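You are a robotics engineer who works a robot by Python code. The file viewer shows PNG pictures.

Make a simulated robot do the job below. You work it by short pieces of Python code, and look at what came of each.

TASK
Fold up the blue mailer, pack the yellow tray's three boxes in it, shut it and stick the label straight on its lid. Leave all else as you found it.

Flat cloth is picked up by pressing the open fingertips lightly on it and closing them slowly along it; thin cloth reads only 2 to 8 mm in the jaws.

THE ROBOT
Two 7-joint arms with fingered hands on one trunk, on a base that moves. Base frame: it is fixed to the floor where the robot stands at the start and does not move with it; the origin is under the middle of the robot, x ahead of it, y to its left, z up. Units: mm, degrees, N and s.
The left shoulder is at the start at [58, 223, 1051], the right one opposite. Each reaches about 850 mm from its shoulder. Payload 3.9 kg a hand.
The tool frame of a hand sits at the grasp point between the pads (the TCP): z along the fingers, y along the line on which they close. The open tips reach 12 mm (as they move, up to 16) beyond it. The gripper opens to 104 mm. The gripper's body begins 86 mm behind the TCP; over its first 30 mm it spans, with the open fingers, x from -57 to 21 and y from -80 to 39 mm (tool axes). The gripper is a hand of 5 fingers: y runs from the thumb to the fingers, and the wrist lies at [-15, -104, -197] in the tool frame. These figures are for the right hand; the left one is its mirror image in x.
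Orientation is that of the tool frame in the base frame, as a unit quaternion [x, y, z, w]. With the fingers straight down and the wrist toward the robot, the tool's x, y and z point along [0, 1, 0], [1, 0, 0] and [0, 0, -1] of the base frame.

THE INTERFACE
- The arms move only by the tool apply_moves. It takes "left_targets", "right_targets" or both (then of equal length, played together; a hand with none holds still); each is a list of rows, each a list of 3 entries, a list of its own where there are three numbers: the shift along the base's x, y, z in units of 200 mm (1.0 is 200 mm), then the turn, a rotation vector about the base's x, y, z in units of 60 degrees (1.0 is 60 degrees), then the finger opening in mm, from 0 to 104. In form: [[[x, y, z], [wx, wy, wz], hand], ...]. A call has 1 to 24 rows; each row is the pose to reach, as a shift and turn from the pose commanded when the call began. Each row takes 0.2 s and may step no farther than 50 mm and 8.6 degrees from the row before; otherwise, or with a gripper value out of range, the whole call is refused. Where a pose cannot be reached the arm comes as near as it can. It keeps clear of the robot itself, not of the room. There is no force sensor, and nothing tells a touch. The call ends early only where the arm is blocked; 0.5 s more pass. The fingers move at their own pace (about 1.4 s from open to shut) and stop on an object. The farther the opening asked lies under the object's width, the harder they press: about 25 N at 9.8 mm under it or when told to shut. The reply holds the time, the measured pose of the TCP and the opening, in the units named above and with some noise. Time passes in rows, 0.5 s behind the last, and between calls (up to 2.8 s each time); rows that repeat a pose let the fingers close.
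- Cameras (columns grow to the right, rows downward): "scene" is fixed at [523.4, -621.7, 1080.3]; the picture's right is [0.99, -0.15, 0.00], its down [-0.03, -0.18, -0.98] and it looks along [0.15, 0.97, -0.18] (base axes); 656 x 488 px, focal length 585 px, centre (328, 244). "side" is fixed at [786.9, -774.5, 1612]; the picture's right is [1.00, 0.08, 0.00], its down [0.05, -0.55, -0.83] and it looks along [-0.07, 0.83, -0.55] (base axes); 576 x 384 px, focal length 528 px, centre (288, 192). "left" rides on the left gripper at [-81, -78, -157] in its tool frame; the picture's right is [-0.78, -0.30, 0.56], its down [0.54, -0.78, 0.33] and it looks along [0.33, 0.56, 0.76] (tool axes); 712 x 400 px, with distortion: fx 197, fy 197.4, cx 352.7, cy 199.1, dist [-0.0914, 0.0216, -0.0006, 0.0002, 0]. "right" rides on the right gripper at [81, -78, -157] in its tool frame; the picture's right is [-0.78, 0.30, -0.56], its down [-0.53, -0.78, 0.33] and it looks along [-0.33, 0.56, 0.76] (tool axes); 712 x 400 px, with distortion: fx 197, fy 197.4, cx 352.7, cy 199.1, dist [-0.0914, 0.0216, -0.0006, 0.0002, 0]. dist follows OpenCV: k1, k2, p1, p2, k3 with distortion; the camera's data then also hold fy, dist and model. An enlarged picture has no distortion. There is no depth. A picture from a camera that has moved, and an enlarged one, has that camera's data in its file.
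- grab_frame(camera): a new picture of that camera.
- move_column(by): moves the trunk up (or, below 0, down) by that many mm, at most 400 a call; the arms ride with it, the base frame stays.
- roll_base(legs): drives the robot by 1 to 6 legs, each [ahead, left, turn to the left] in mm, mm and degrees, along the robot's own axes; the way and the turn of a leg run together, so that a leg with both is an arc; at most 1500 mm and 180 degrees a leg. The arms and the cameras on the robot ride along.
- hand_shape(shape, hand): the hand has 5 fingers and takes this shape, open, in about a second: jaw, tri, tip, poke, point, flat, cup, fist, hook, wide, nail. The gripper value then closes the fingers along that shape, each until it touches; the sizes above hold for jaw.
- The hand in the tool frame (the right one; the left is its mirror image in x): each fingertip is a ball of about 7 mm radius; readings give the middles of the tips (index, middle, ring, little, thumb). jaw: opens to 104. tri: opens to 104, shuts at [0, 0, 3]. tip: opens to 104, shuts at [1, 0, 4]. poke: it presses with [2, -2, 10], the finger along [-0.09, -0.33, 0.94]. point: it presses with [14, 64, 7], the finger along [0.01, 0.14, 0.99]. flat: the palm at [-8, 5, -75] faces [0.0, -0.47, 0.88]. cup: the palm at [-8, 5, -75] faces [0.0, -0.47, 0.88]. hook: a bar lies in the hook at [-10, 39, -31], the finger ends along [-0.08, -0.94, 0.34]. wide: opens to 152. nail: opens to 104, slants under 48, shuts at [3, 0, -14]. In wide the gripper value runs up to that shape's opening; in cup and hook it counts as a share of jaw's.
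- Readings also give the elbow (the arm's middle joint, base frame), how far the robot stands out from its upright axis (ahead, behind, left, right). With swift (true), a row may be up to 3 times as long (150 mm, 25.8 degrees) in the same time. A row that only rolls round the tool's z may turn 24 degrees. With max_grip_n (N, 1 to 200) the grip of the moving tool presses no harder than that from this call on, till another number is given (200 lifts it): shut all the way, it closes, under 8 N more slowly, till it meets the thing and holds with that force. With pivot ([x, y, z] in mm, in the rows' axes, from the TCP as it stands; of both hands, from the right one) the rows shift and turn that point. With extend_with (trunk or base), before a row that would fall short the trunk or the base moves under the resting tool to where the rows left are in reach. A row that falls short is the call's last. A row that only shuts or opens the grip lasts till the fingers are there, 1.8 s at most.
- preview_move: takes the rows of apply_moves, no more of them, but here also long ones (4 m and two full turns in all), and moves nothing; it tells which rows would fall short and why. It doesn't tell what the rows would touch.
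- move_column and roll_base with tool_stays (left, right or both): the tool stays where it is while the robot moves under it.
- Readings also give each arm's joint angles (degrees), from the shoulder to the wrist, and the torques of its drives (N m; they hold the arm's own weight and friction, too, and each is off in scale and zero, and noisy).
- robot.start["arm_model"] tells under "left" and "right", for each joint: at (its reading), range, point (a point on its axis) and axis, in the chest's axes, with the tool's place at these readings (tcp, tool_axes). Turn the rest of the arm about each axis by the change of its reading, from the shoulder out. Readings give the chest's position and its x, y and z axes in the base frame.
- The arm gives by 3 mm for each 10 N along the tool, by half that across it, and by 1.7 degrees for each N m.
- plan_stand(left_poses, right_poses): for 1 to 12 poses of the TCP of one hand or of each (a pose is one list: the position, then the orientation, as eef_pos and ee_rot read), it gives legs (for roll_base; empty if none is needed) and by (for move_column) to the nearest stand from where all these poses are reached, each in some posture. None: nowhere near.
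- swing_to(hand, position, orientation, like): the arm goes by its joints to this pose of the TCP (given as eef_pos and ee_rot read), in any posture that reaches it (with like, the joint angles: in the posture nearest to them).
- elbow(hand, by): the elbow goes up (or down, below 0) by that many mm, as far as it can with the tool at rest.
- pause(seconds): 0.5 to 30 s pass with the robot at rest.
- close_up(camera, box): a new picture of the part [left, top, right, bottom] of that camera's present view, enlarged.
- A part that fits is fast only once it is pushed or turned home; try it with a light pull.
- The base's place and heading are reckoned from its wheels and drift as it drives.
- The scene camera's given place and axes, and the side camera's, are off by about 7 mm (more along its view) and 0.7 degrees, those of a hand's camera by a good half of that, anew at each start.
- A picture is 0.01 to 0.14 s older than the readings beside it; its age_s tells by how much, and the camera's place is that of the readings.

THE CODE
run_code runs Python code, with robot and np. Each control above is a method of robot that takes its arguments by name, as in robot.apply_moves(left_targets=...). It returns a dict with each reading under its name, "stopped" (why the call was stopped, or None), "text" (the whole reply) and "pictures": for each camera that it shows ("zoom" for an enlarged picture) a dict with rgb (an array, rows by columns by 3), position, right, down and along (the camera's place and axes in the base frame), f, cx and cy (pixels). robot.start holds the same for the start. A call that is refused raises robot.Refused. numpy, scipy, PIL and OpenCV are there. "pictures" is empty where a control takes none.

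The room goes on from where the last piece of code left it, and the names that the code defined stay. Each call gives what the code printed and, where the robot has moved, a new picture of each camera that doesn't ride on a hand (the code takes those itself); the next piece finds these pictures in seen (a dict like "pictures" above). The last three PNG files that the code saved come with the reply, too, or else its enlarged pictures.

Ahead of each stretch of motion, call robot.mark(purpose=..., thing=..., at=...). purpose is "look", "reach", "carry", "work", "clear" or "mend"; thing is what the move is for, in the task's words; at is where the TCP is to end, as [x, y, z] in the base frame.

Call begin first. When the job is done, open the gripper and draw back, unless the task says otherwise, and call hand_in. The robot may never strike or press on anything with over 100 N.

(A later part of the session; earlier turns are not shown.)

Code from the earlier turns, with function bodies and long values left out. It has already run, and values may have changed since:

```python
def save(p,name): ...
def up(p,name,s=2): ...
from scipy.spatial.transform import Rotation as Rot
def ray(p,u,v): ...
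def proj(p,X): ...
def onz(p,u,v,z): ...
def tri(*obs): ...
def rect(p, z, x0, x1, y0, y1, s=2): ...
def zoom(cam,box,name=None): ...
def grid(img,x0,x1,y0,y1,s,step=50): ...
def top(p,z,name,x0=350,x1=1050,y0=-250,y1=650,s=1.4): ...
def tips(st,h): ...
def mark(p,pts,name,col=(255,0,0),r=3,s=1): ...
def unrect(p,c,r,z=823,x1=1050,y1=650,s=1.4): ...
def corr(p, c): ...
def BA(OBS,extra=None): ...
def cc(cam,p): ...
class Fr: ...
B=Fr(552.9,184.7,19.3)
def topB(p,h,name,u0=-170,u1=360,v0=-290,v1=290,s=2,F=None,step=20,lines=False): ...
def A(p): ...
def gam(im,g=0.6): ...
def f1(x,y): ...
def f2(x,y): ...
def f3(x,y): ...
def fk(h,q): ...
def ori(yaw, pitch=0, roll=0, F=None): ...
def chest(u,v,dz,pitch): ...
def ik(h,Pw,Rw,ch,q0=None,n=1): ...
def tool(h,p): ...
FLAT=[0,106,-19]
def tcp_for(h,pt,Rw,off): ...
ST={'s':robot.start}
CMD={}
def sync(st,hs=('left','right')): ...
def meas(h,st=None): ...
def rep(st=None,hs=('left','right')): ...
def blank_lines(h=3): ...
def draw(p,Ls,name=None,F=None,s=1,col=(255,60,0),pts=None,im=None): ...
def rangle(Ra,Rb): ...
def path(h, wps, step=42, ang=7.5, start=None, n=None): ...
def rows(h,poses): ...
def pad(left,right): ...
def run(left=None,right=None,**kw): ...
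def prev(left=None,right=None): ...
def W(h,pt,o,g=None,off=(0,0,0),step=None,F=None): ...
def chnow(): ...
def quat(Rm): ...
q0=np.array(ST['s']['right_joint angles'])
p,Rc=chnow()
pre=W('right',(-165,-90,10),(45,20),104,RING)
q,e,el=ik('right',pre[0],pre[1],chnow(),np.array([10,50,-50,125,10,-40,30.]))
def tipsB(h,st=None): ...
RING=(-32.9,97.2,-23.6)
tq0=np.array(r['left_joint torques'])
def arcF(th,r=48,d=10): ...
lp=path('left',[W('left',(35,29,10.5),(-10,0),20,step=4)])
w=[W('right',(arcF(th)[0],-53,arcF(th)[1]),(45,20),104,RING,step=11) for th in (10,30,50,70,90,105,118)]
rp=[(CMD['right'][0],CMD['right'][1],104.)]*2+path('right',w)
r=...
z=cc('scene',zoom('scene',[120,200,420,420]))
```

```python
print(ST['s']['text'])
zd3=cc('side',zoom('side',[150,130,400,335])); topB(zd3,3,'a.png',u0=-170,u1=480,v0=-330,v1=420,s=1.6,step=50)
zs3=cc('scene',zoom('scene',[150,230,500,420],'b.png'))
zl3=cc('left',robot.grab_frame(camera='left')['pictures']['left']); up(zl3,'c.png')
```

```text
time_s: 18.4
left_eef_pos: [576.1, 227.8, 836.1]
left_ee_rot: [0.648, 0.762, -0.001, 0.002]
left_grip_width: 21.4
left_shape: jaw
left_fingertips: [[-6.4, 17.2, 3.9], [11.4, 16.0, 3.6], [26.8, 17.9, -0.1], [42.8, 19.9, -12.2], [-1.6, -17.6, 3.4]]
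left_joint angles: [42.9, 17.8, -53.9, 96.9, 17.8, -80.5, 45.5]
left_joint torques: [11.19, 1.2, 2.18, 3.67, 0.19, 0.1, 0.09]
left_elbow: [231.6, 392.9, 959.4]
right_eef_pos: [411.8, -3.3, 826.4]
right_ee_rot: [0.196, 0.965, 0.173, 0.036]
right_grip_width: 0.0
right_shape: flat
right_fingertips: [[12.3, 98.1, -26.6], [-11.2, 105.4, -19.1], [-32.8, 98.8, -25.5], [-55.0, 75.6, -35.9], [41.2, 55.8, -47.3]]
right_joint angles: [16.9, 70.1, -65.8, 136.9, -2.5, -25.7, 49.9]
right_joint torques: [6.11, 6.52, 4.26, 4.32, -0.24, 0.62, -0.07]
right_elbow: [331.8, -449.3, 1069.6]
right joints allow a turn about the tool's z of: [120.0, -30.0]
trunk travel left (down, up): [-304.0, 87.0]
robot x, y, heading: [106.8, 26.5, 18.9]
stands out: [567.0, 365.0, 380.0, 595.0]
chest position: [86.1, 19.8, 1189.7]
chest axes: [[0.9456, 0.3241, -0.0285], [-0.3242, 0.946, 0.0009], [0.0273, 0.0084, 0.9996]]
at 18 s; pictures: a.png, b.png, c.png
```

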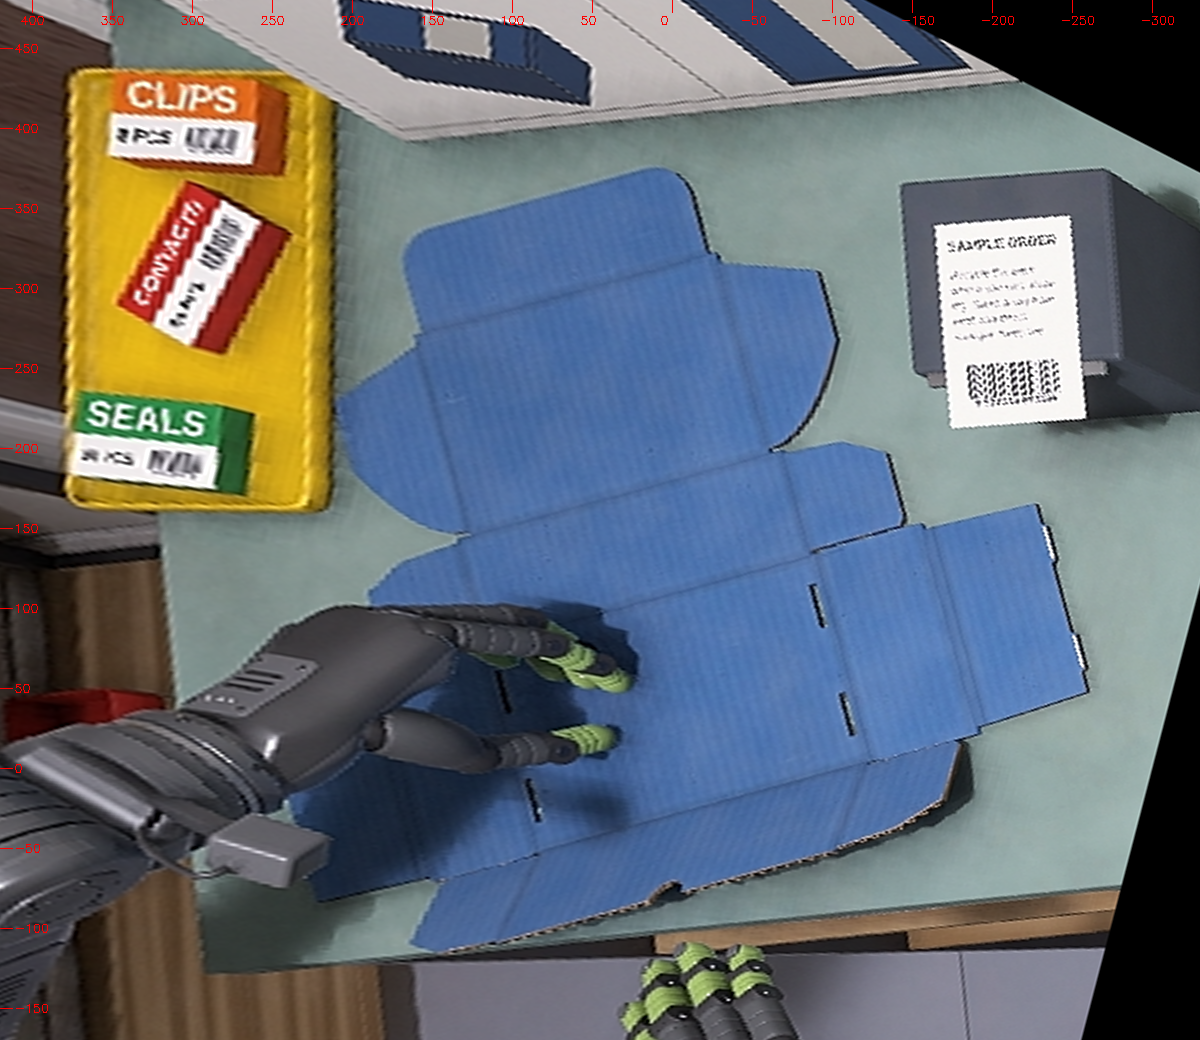

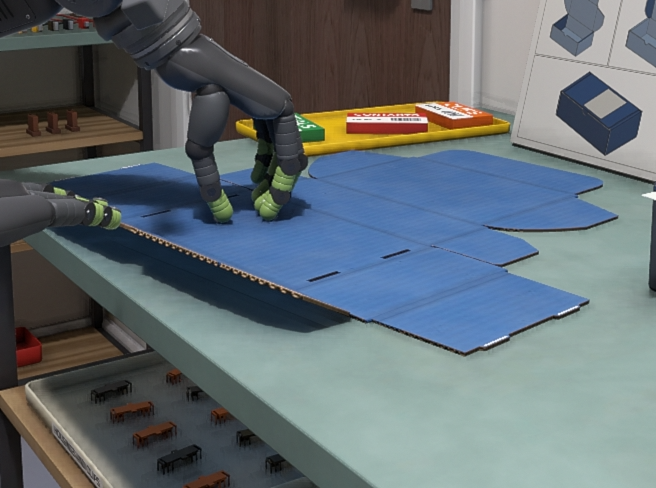

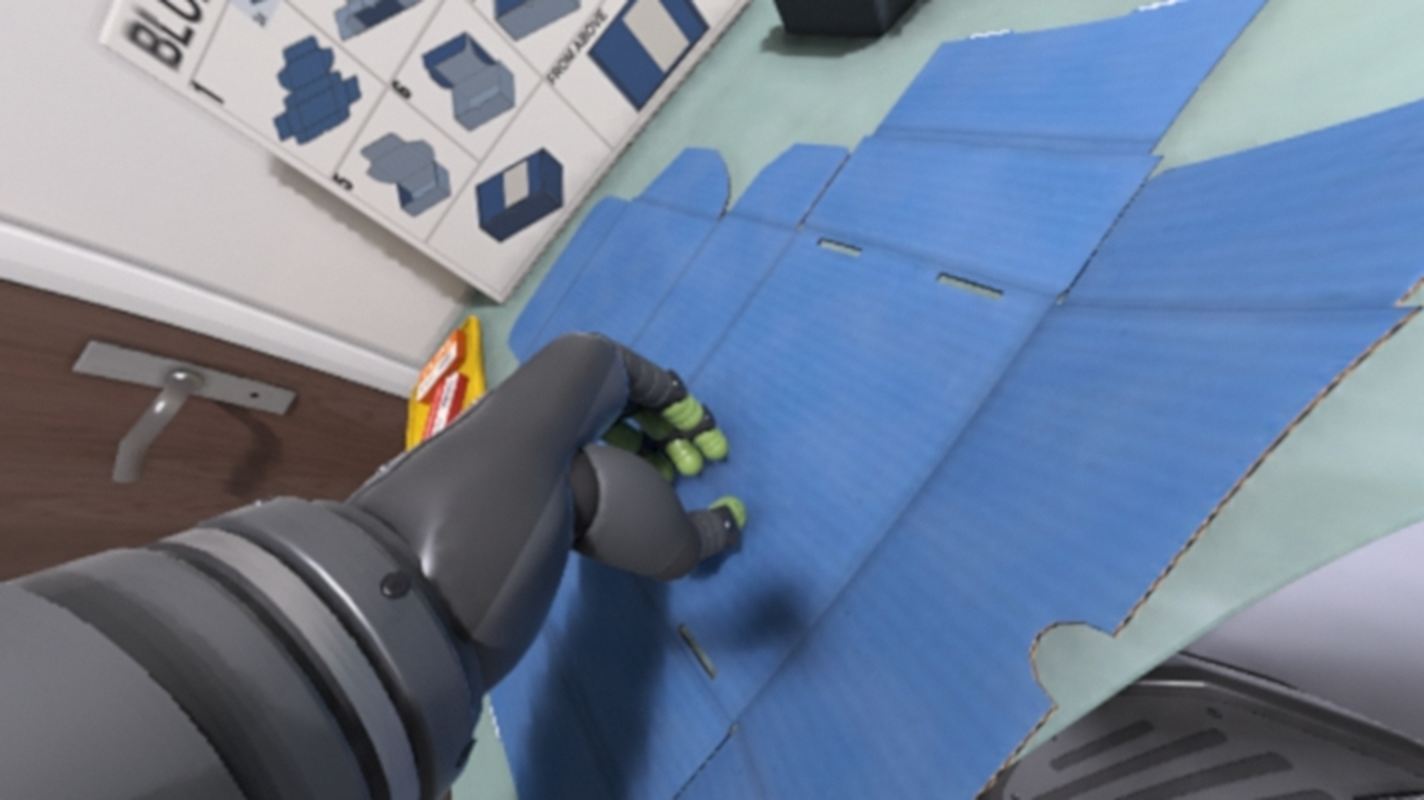

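```python
def jac(h,st):
    q=np.array(st[h+'_joint angles']); Rc=np.array(st['chest axes']).T; t0,R0_,_=fk(h,q); J=np.zeros((6,7))
    for i in range(7):
        d=q.copy(); d[i]+=0.01; t1,R1,_=fk(h,d)
        J[:3,i]=Rc@(t1-t0)/np.radians(0.01)/1000; J[3:,i]=Rc@Rot.from_matrix(R1@R0_.T).as_rotvec()/np.radians(0.01)
    return J
def force(h,st,tq):
    J=jac(h,st)[:3]; d=np.array(st[h+'_joint torques'])-tq; w=np.array([1,1,1,1,3,3,3.])
    F=-np.linalg.lstsq(J.T*w[:,None],d*w,rcond=None)[0]; return B.R.T@F
print('force on left hand',force('left',ST['s'],tq0))
def fitframe(pairs,F=None,h=0):
    # pairs of (blank uv, world xy)
    a=np.array([p[0] for p in pairs],float); b=np.array([p[1][:2] for p in pairs],float)
    am,bm=a.mean(0),b.mean(0); H=(a-am).T@(b-bm); th=np.arctan2(H[0,1]-H[1,0],H[0,0]+H[1,1])
    Rm=np.array([[np.cos(th),-np.sin(th)],[np.sin(th),np.cos(th)]]); o=bm-Rm@am
    print('fit res',np.linalg.norm(a@Rm.T+o-b,axis=1)); F=Fr(o[0],o[1],np.degrees(th)); print('in B',B.l(F.o),F.deg-B.deg); return F
def px(c,r,u1=480,v1=420,s=1.6): return B.w([u1-r/s,v1-c/s,3])
B1=fitframe([((-35,-102),px(846,714)),((35,-102),px(817,606)),((-35,102),px(533,800)),((35,102),px(503,691)),((264.4,-97.5),px(718,254)),((264.4,97.5),px(414,337)),((60.7,-249.3),px(1036,504)),((-60.7,-249.3),px(1086,692))])
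def wallang(p,u,v,vb,F,cu=-67,sg=-1):
    o,d=ray(p,u,v); o=F.l(o); d=d@F.R; X=o+d*(vb-o[1])/d[1]; return X,np.degrees(np.arctan2(X[2]-3,sg*(X[0]-cu))),np.hypot(X[2]-3,X[0]-cu)
print(wallang(zl3,1116/2,634/2,-10,B1),wallang(zl3,1057/2,707/2,10,B1),wallang(zl3,1417/2,308/2,-105.5,B1))
print(wallang(zd3 if 0 else z,527/2+0,0,0,B1) if 0 else '')
print(B1.l(tips(ST['s'],'left')),B1.l(tips(ST['s'],'right')))
```

```text
force on left hand [-0.2  1.   7.2]
fit res [1.1 0.9 0.4 0.4 1.5 1.1 0.8 0.3]
in B [40.7 -2.2  0. ] 15.148362101862805
(array([-127.5,  -10. ,   28.5]), np.float64(22.823669151856922), np.float64(65.66536420430344)) (array([-121.2,   10. ,   58.1]), np.float64(45.455693586730625), np.float64(77.3323500836104)) (array([-126.9, -105.5,   30. ]), np.float64(24.250437186388282), np.float64(65.67680190820212))

[[ 17.6  22.   12.2]
 [ 24.1  38.7  12.5]
 [ 32.4  51.8  16.1]
 [ 41.   65.5  28.1]
 [-11.8  41.2  12.7]] [[-198.4   -7.5   65.4]
 [-177.7  -22.2   61. ]
 [-173.2  -44.9   64.7]
 [-182.6  -77.3   66.4]
 [-253.4   -8.3   70.1]]
at 18 s; pictures: none, as the robot has not moved
```

```python
robot.mark(purpose='mend',thing="blue mailer's floor, held anew",at=B1.w([25,15,12]).tolist())
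RING=(-32.8,98,-24.5)
print((np.array(ST['s']['right_fingertips'])-RING)@ori(45,27).T@B.R)
lp=path('left',[W('left',(6,32,32),(-25,0),25,F=B1,step=12),W('left',(25,15,32),(-70,0),80,F=B1),W('left',(25,15,21),(-70,0),80,F=B1,step=8)])
rp=path('right',[W('right',(-165,-5,22),(45,27),104,RING,F=B1),W('right',(-150,12,13),(45,27),104,RING,F=B1,step=20),W('right',(-124,20,13),(45,27),104,RING,F=B1,step=15)],n=len(lp))
prev(lp,rp)
r=run(lp,rp); tq0=np.array(r['left_joint torques']); print(B1.l(tips(r,'left')),B1.l(tips(r,'right')))
r=run(path('left',[W('left',(25,15,4),(-70,0),80,F=B1,step=6)])); print(force('left',r,tq0),B1.l(tips(r,'left')),r['left_fingertips'],r['chest position'])
z=cc('scene',zoom('scene',[120,200,420,420])); draw(z,blank_lines(),'a.png',s=2,F=B1,pts=np.vstack([tips(r,'left'),tips(r,'right')]))
```

```text
[[-32.5  31.3   1.9]
 [ -8.9  21.7  -1.5]
 [  0.2   0.2   1.3]
 [ -2.1 -33.5  -0. ]
 [-86.2  18.4   1.2]]
rows 10 every row is in reach
left fingertips at the last pose, as now bent (base frame): [[614.0, 211.0, 838.0], [624.0, 224.0, 839.0], [634.0, 237.0, 842.0], [645.0, 249.0, 854.0], [588.0, 234.0, 839.0]]
right fingertips at the last pose, as now bent (base frame): [[434.0, 150.0, 834.0], [459.0, 156.0, 832.0], [479.0, 143.0, 834.0], [496.0, 114.0, 833.0], [397.0, 109.0, 834.0]]
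rows 10
left tcp [62.5 22.3 21. ] err [1.6 3.5 0. ] rot [-0.3  0.2  0.1] grip 80.0 q [52, 21, -55, 82, 57, -63, -10] elb [-202.  324.  181.]
right tcp [-151.6  -63.9  -53.2] err [-1.   1.2  0.1] rot [0.3 0.2 0. ] grip 0.0 q [31, 54, -80, 115, 1, -8, 42] elb [-354. -481.  194.]
[[ 38.1 -28.4  17.2]
 [ 54.2 -22.3  17.1]
 [ 69.3 -16.9  21.1]
 [ 83.6 -11.5  34.3]
 [ 10.8  63.1  17.7]] [[-157.1   52.3   15.3]
 [-133.4   42.7   11.8]
 [-124.4   21.2   14.4]
 [-126.6  -12.4   12.9]
 [-210.8   39.4   14.6]]
rows 3
left tcp [63.8 21.2 13. ] err [2.9 2.4 9. ] rot [-0.1 -0.4  0.2] grip 79.1 q [52, 20, -55, 81, 56, -62, -10] elb [-205.  322.  179.]
[ 0.5  0.8 14.1] [[ 39.2 -29.8   9.3]
 [ 53.8 -21.5  10.4]
 [ 70.4 -18.2  13.5]
 [ 84.5 -12.8  26.8]
 [ 11.9  63.4  10.4]] [[-5.9, 47.2, 3.9], [10.7, 44.5, 2.8], [27.4, 47.1, -0.2], [42.6, 47.0, -13.4], [0.6, -49.7, 2.4]] [85.3, 18.9, 1189.9]
at 22 s; pictures: scene, side, a.png
```

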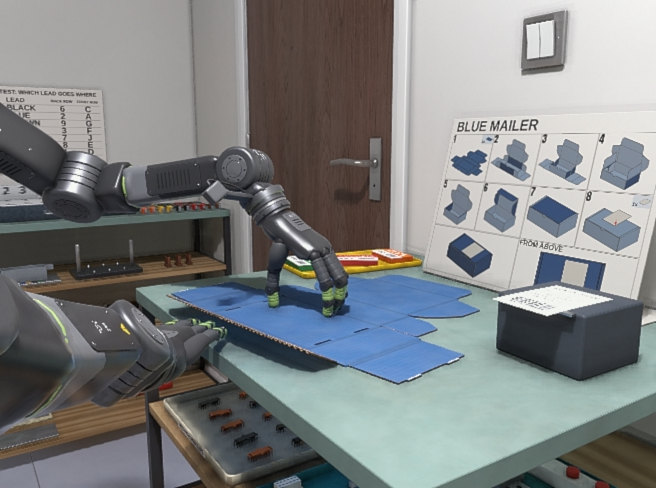

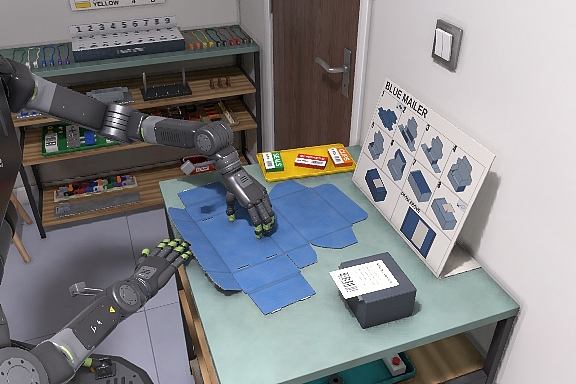

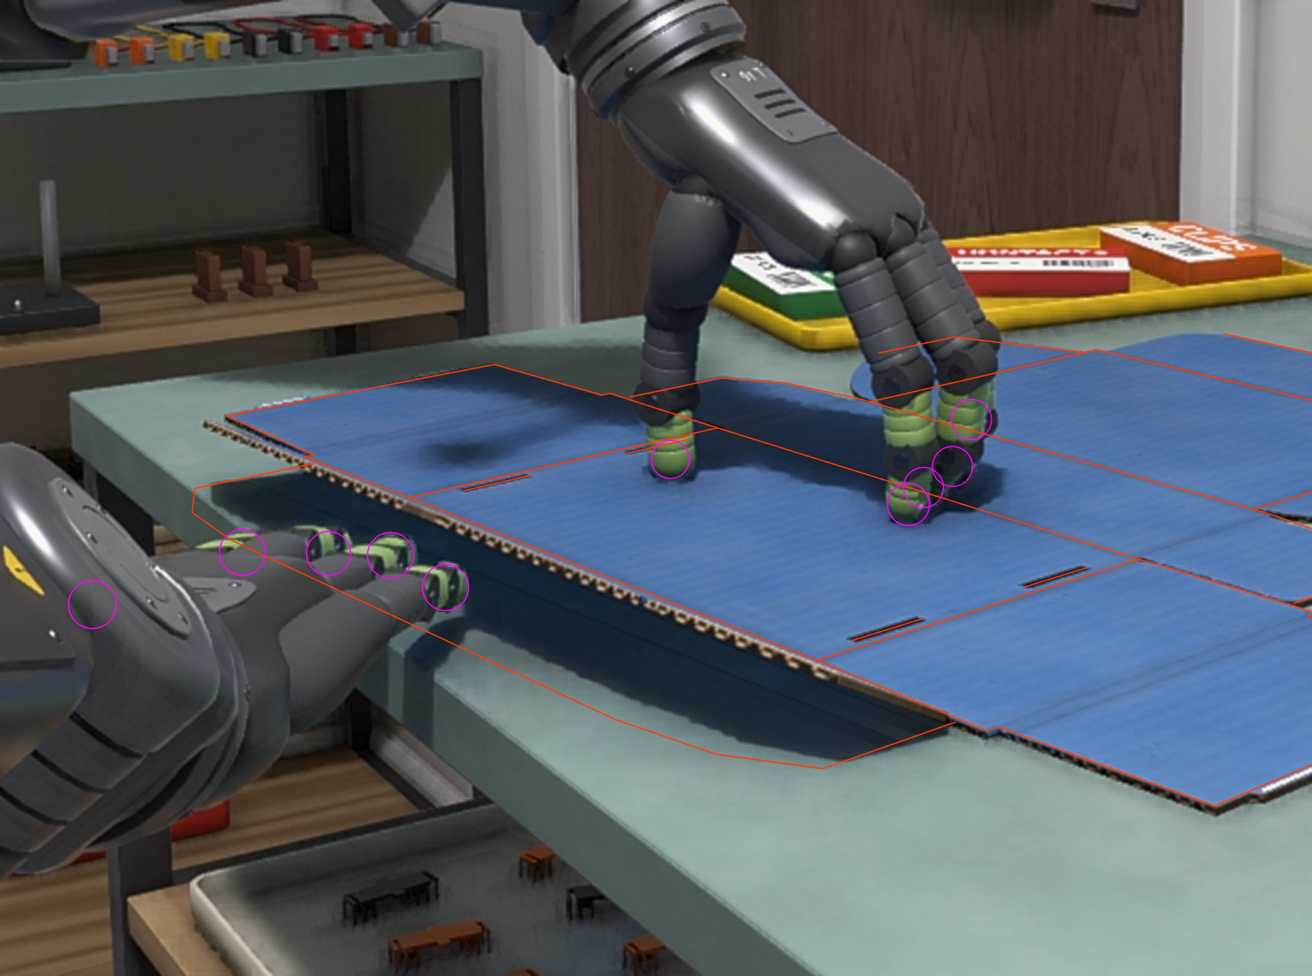

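```python
robot.mark(purpose='work',thing="blue mailer's front wall",at=B1.w([-130,-15,0]).tolist())
lp=path('left',[W('left',(25,15,-2),(-70,0),80,F=B1,step=3)])
w=[W('right',(arcF(th,52)[0],20,arcF(th,52)[1]),(45,27-(th-30)*0.1),104,RING,step=10,F=B1) for th in (35,50,65,80,90)]
rp=[(CMD['right'][0],CMD['right'][1],104.)]*1+path('right',w)
r=run(lp,rp); print(force('left',r,tq0),B1.l(tips(r,'left')),B1.l(tips(r,'right')),r['right_fingertips'],r['right_joint torques'])
def box_lines(fa=0,ba=0,h=3):
    Ls=[]
    def pl(pts): Ls.append(np.array(pts,float))
    for s in(1,-1):
        pl([(u,v,h) for u,v in [(-67,107.5*s),(-68,177.5*s),(-64,177.5*s),(-61,249.3*s),(61,249.3*s),(64,177.5*s),(68,177.5*s),(67,107.5*s)]])
        for u in(-35,35): pl([(u-14,102*s,h),(u+14,102*s,h)])
        for sg,a in((-1,fa),(1,ba)):
            t=np.radians(a); pl([(sg*(67+r_*np.cos(t)),v*s,h+r_*np.sin(t)) for r_,v in[(68,0),(68,105),(63,142),(49,167.4),(3,167.4)]])
    return Ls
z=cc('scene',zoom('scene',[120,200,420,420])); draw(z,box_lines(90),'a.png',s=2,F=B1,pts=np.vstack([tips(r,'left'),tips(r,'right')]))
```

```text
rows 8
left tcp [62.9 21.4 13.4] err [ 2.   2.6 15.4] rot [-0.5 -0.9  0.3] grip 79.0 q [51, 21, -55, 81, 56, -61, -10] elb [-208.  320.  179.]
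right tcp [-112.7  -57.7   -4.9] err [-4.2  0.7 -0.4] rot [-0.2 -0.2  0.1] grip 0.0 q [58, 53, -98, 119, 18, -17, 42] elb [-282. -476.  247.]
[-1.6  5.  23.2] [[ 38.5 -29.4  10.2]
 [ 54.1 -22.2  10.3]
 [ 69.7 -17.7  14.5]
 [ 83.7 -12.1  27.9]
 [ 11.3  61.5  10. ]] [[-113.6   53.6   55. ]
 [ -90.2   43.7   50.7]
 [ -81.3   23.    55.9]
 [ -82.2  -11.4   59. ]
 [-167.2   40.7   59. ]] [[12.3, 98.1, -26.6], [-11.2, 105.4, -19.1], [-32.1, 99.4, -26.8], [-55.8, 77.1, -38.6], [41.2, 55.8, -47.3]] [13.42, 2.49, 7.86, 2.96, -0.28, 0.84, 0.05]
at 24 s; pictures: scene, side, a.png
```

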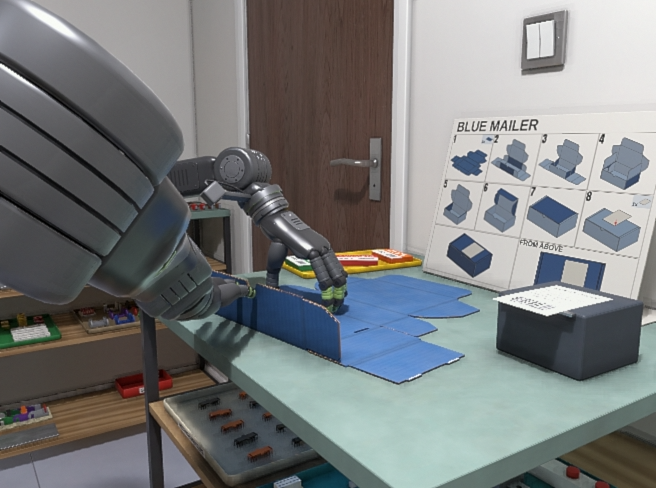

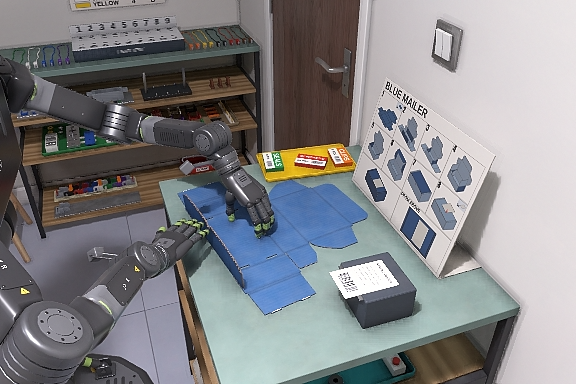

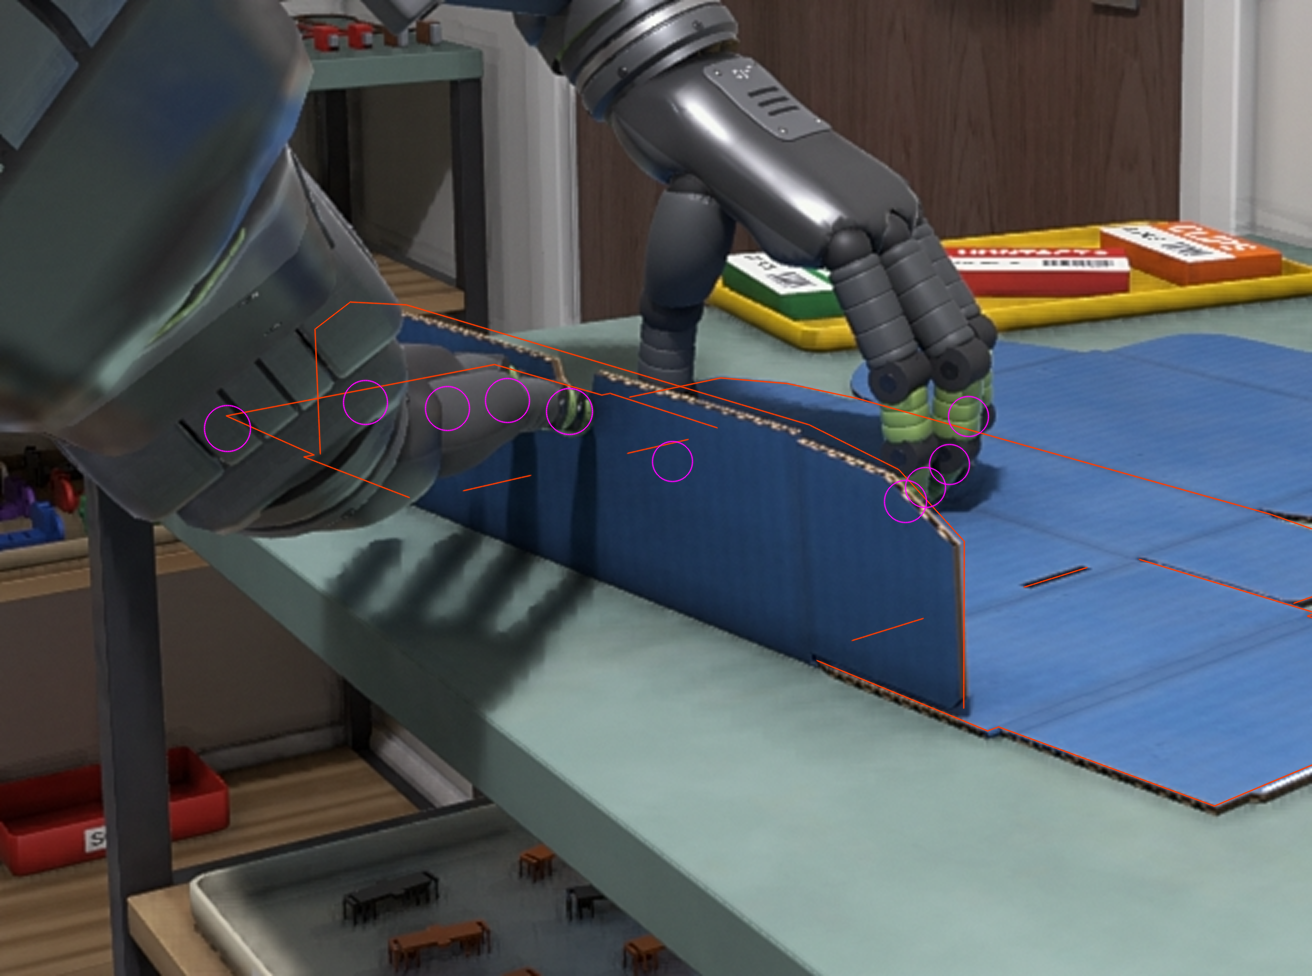

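```python
w=[W('right',(arcF(th,50)[0],20,arcF(th,50)[1]),(45,21-(th-90)*0.15),104,RING,step=10,F=B1) for th in (105,120,136)]
r=run(None,path('right',w)); print(B1.l(tips(r,'right')))
zz=cc('left',zoom('left',[400,100,712,400])); draw(zz,box_lines(135,h=1.5),'a.png',s=2,F=B1)
w=[W('right',(arcF(th,50)[0],20,arcF(th,50)[1]),(45,21-(th-90)*0.15),104,RING,step=14,F=B1) for th in (110,90)]+[W('right',(-100,10,55),(45,21),104,RING,step=14,F=B1)]
r=run(None,path('right',w))
z=cc('scene',zoom('scene',[180,230,420,410])); draw(z,box_lines(90,h=1.5),'b.png',s=2,F=B1)
```

```text
rows 4
right tcp [-76.6 -52.5  -1.4] err [-2.6  1.2  2.8] rot [ 0.2 -0.7  0.2] grip 0.0 q [73, 47, -108, 113, 32, -20, 39] elb [-236. -450.  289.]
[[ -73.2   53.6   48.9]
 [ -50.2   43.4   43.7]
 [ -40.3   22.3   48. ]
 [ -42.6  -12.    52.4]
 [-126.3   41.3   58. ]]
rows 5
right tcp [-127.7  -73.4   -2.3] err [0.3 0.7 0.7] rot [-0.1 -0.4  0.2] grip 0.0 q [56, 57, -96, 122, 16, -16, 41] elb [-303. -487.  255.]
at 28 s; pictures: scene, side, a.png, b.png
```

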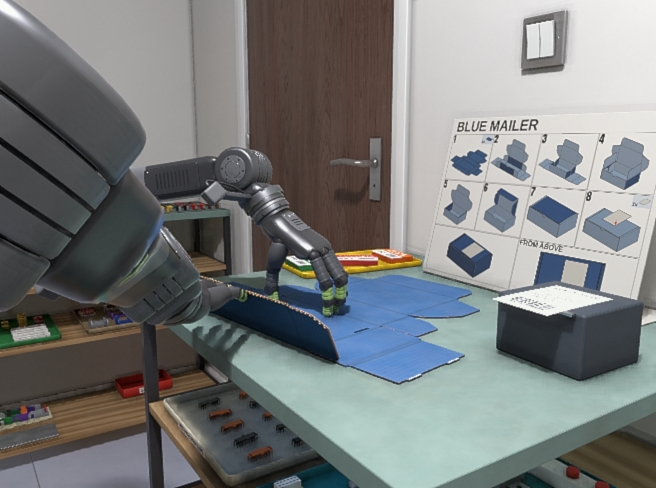

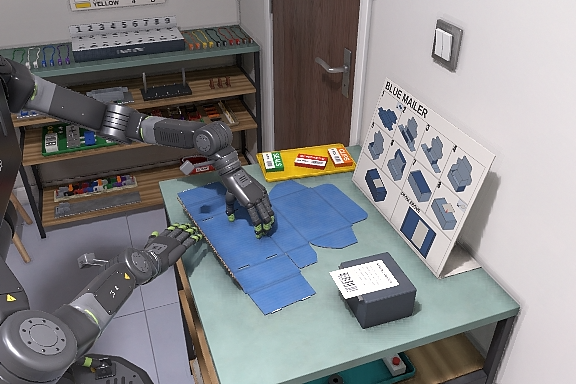

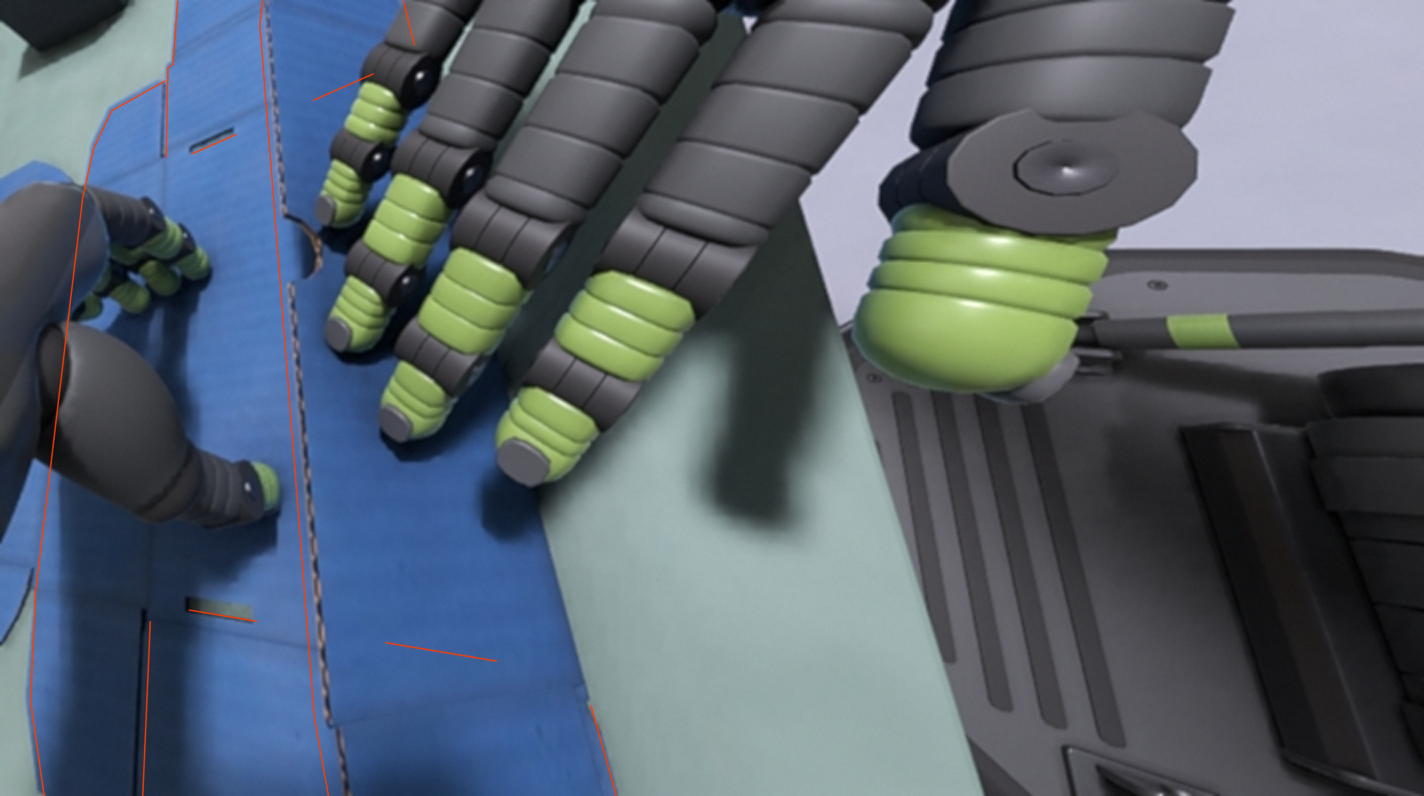

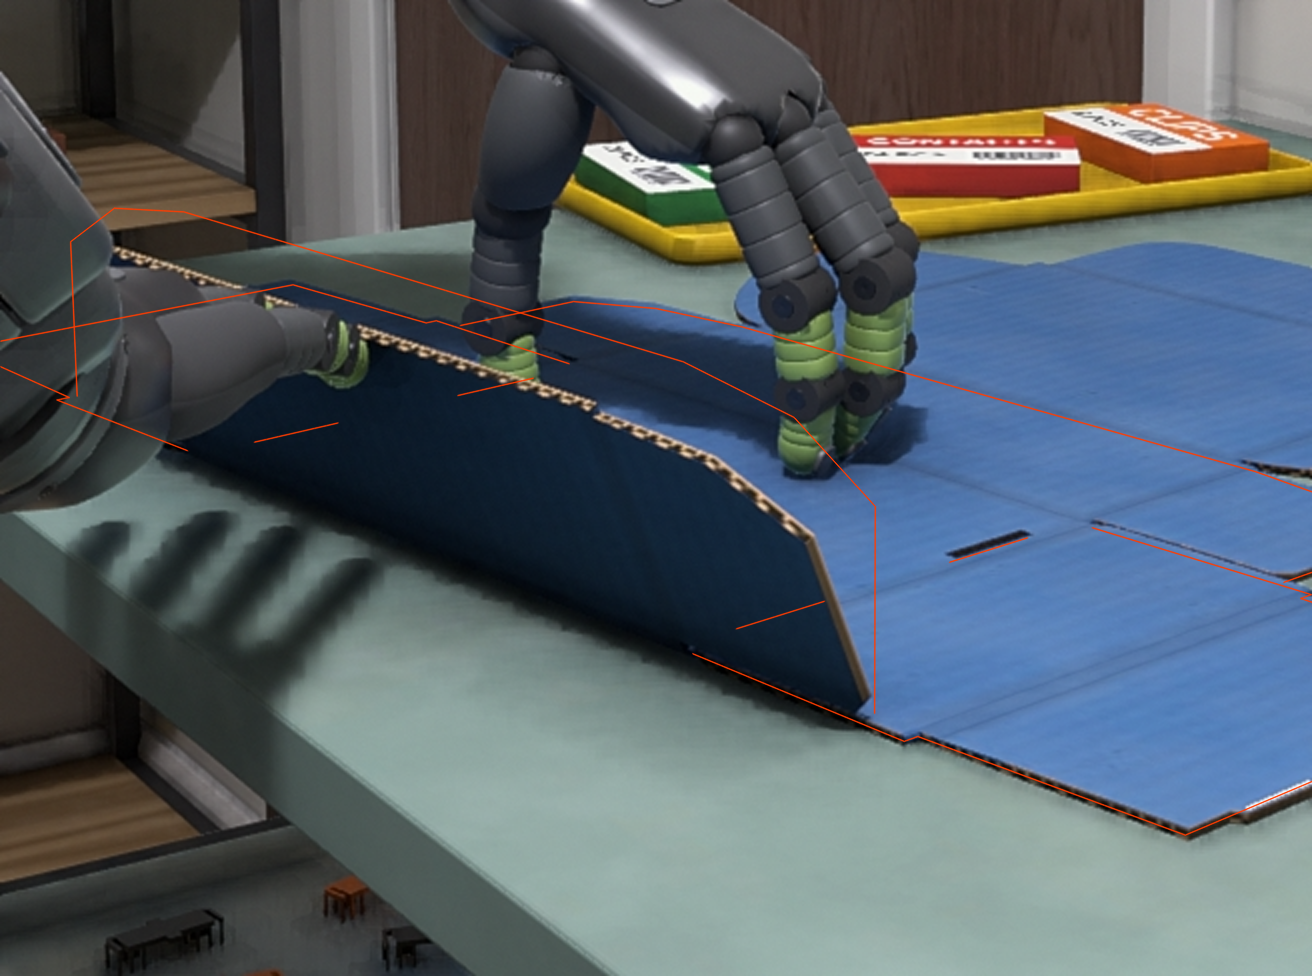

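```python
print(B1.l(tips(ST['s'],'right')))
zz=cc('left',zoom('left',[420,160,640,380])); draw(zz,box_lines(67,h=1.5),'a.png',s=2,F=B1,pts=tips(ST['s'],'right'))
zr=cc('right',zoom('right',[250,80,450,260])); draw(zr,box_lines(67,h=1.5),'b.png',s=2,F=B1)
print(wallang(z,598/2,410/2,-105.5,B1))
```

```text
[[-132.5   42.4   57.7]
 [-109.1   32.6   53.5]
 [-100.9   11.5   55.8]
 [-102.   -23.4   58.3]
 [-186.1   29.5   61.6]]
(array([ -91.6, -105.5,   63. ]), np.float64(67.67592088462736), np.float64(64.86736517695881))
at 28 s; pictures: a.png, b.png
```

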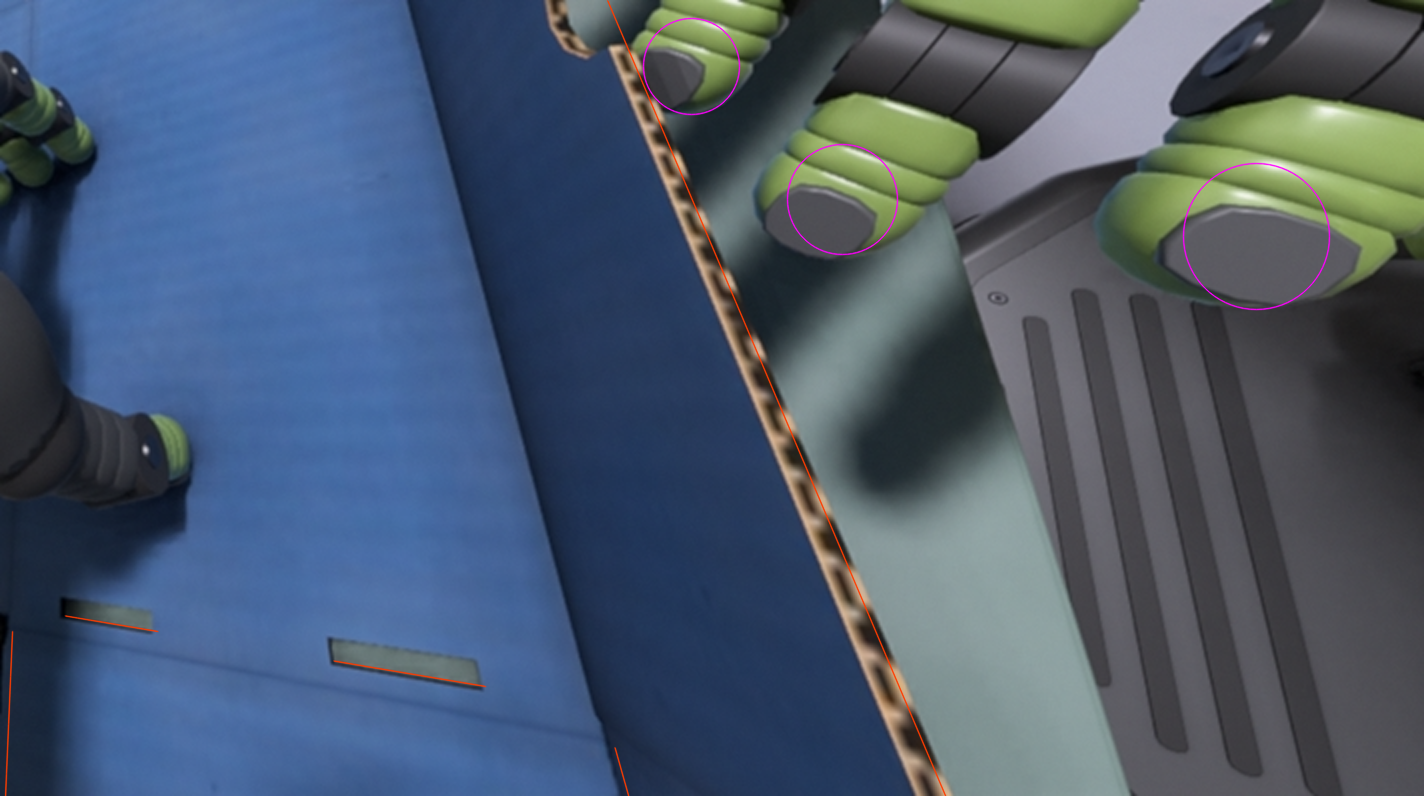

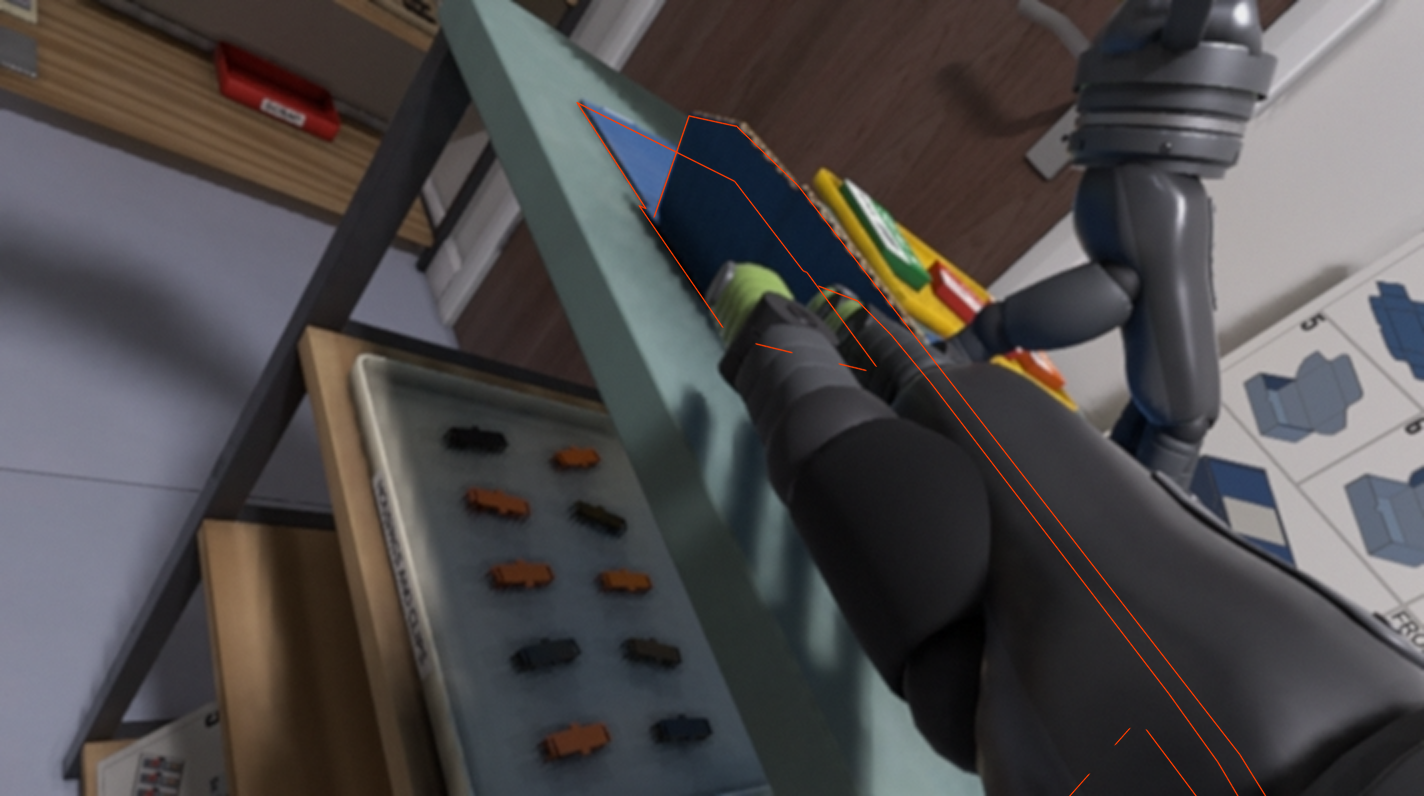

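```python
robot.mark(purpose='work',thing="blue mailer's front wall",at=B1.w([-100,-30,0]).tolist())
w=[W('right',(arcF(th,48)[0],20,arcF(th,48)[1]),(45,21-(th-90)*0.2),104,RING,step=14,F=B1) for th in (90,115,135,150,165)]
r=run(None,path('right',w)); print(B1.l(tips(r,'right')),r['right_joint torques'])
z=cc('scene',zoom('scene',[200,240,420,405])); draw(z,box_lines(155,h=1.5),'a.png',s=2,F=B1)
```

```text
rows 6
right tcp [-64.7 -55.3  -4.9] err [-2.1 -0.4  6.1] rot [ 1.8 -1.9  1. ] grip 0.0 q [83, 41, -117, 110, 41, -20, 38] elb [-204. -425.  324.]
[[ -60.1   52.1   35.7]
 [ -38.4   45.2   30.5]
 [ -29.9   25.4   36.9]
 [ -28.4  -12.8   42.2]
 [-112.2   40.1   49.5]] [13.63, 0.69, 6.08, -3.68, -0.13, -0.95, 0.4]
at 30 s; pictures: scene, side, a.png
```

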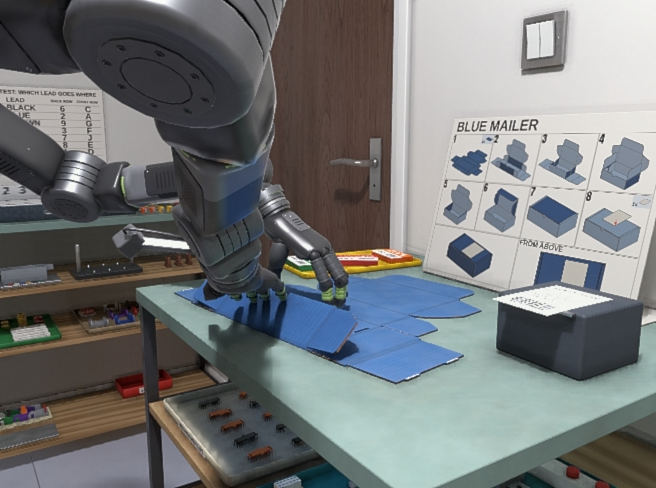

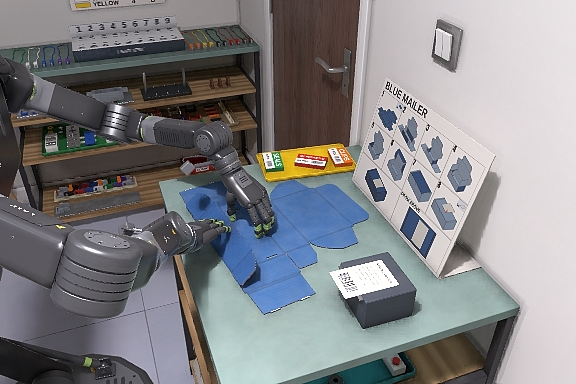

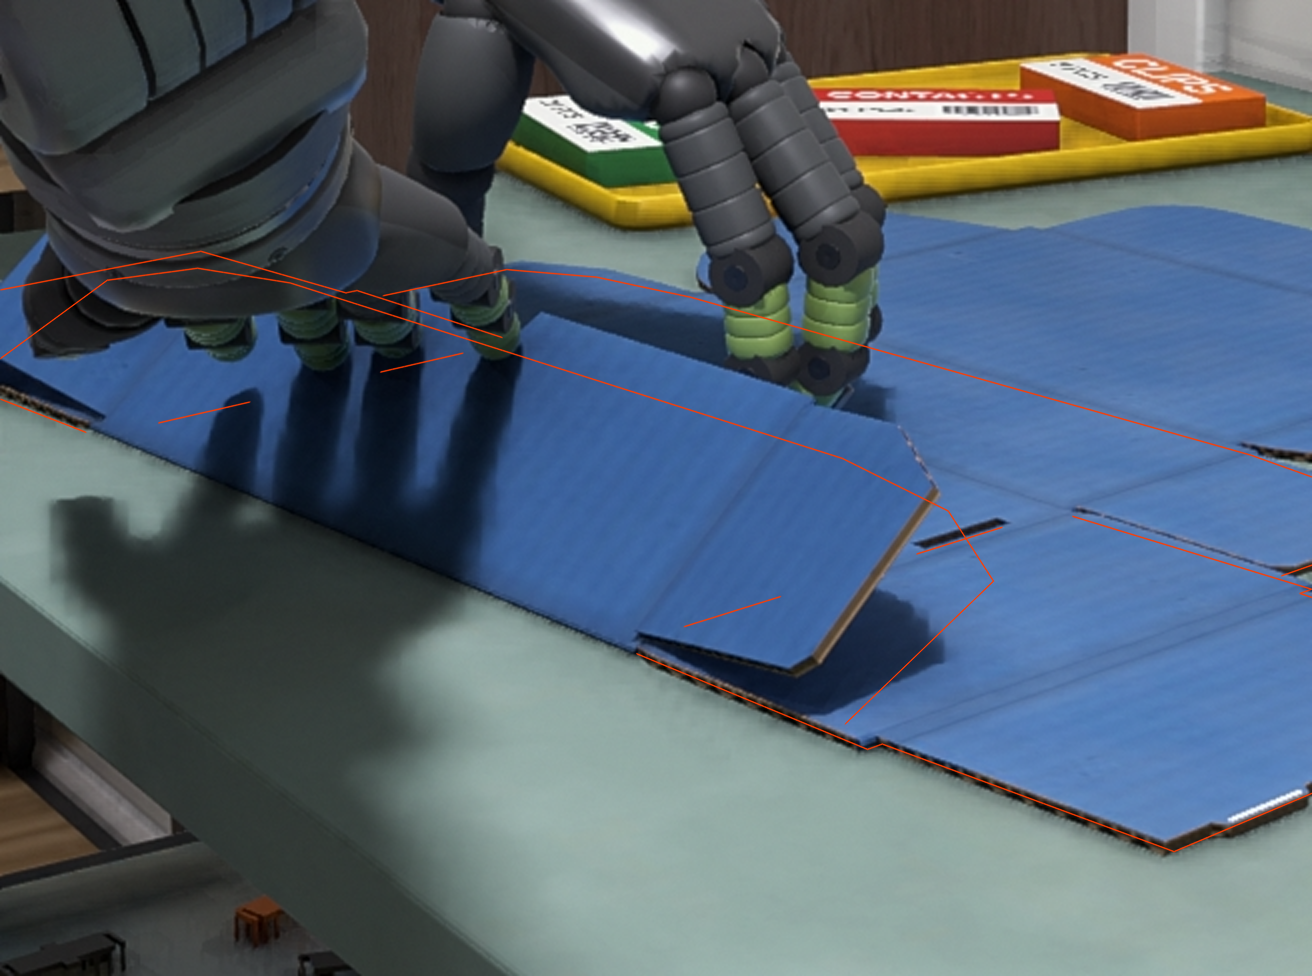

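```python
robot.mark(purpose='clear',thing="blue mailer's front wall",at=B1.w([-190,-110,30]).tolist())
w=[W('right',(arcF(th,50)[0],20,arcF(th,50)[1]),(45,21-(th-90)*0.2),104,RING,step=16,F=B1) for th in (135,110,90)]+[W('right',(-108,0,62),(45,22),104,RING,step=20,F=B1),W('right',(-122,-70,85),(48,25),104,RING,step=35,F=B1)]
r=run(None,path('right',w))
z=cc('side',zoom('side',[160,170,340,325])); draw(z,box_lines(80,h=1.5),'a.png',s=2,F=B1)
zz=cc('left',robot.grab_frame(camera='left')['pictures']['left']); draw(zz,box_lines(80,h=1.5),'b.png',s=2,F=B1)
```

```text
rows 8
right tcp [-122.8 -156.7   21.3] err [ 0.7  0.1 -0.1] rot [0.1 0.1 0.1] grip 0.0 q [77, 69, -118, 118, 18, 6, 42] elb [-331. -525.  328.]
at 32 s; pictures: scene, side, a.png, b.png
```

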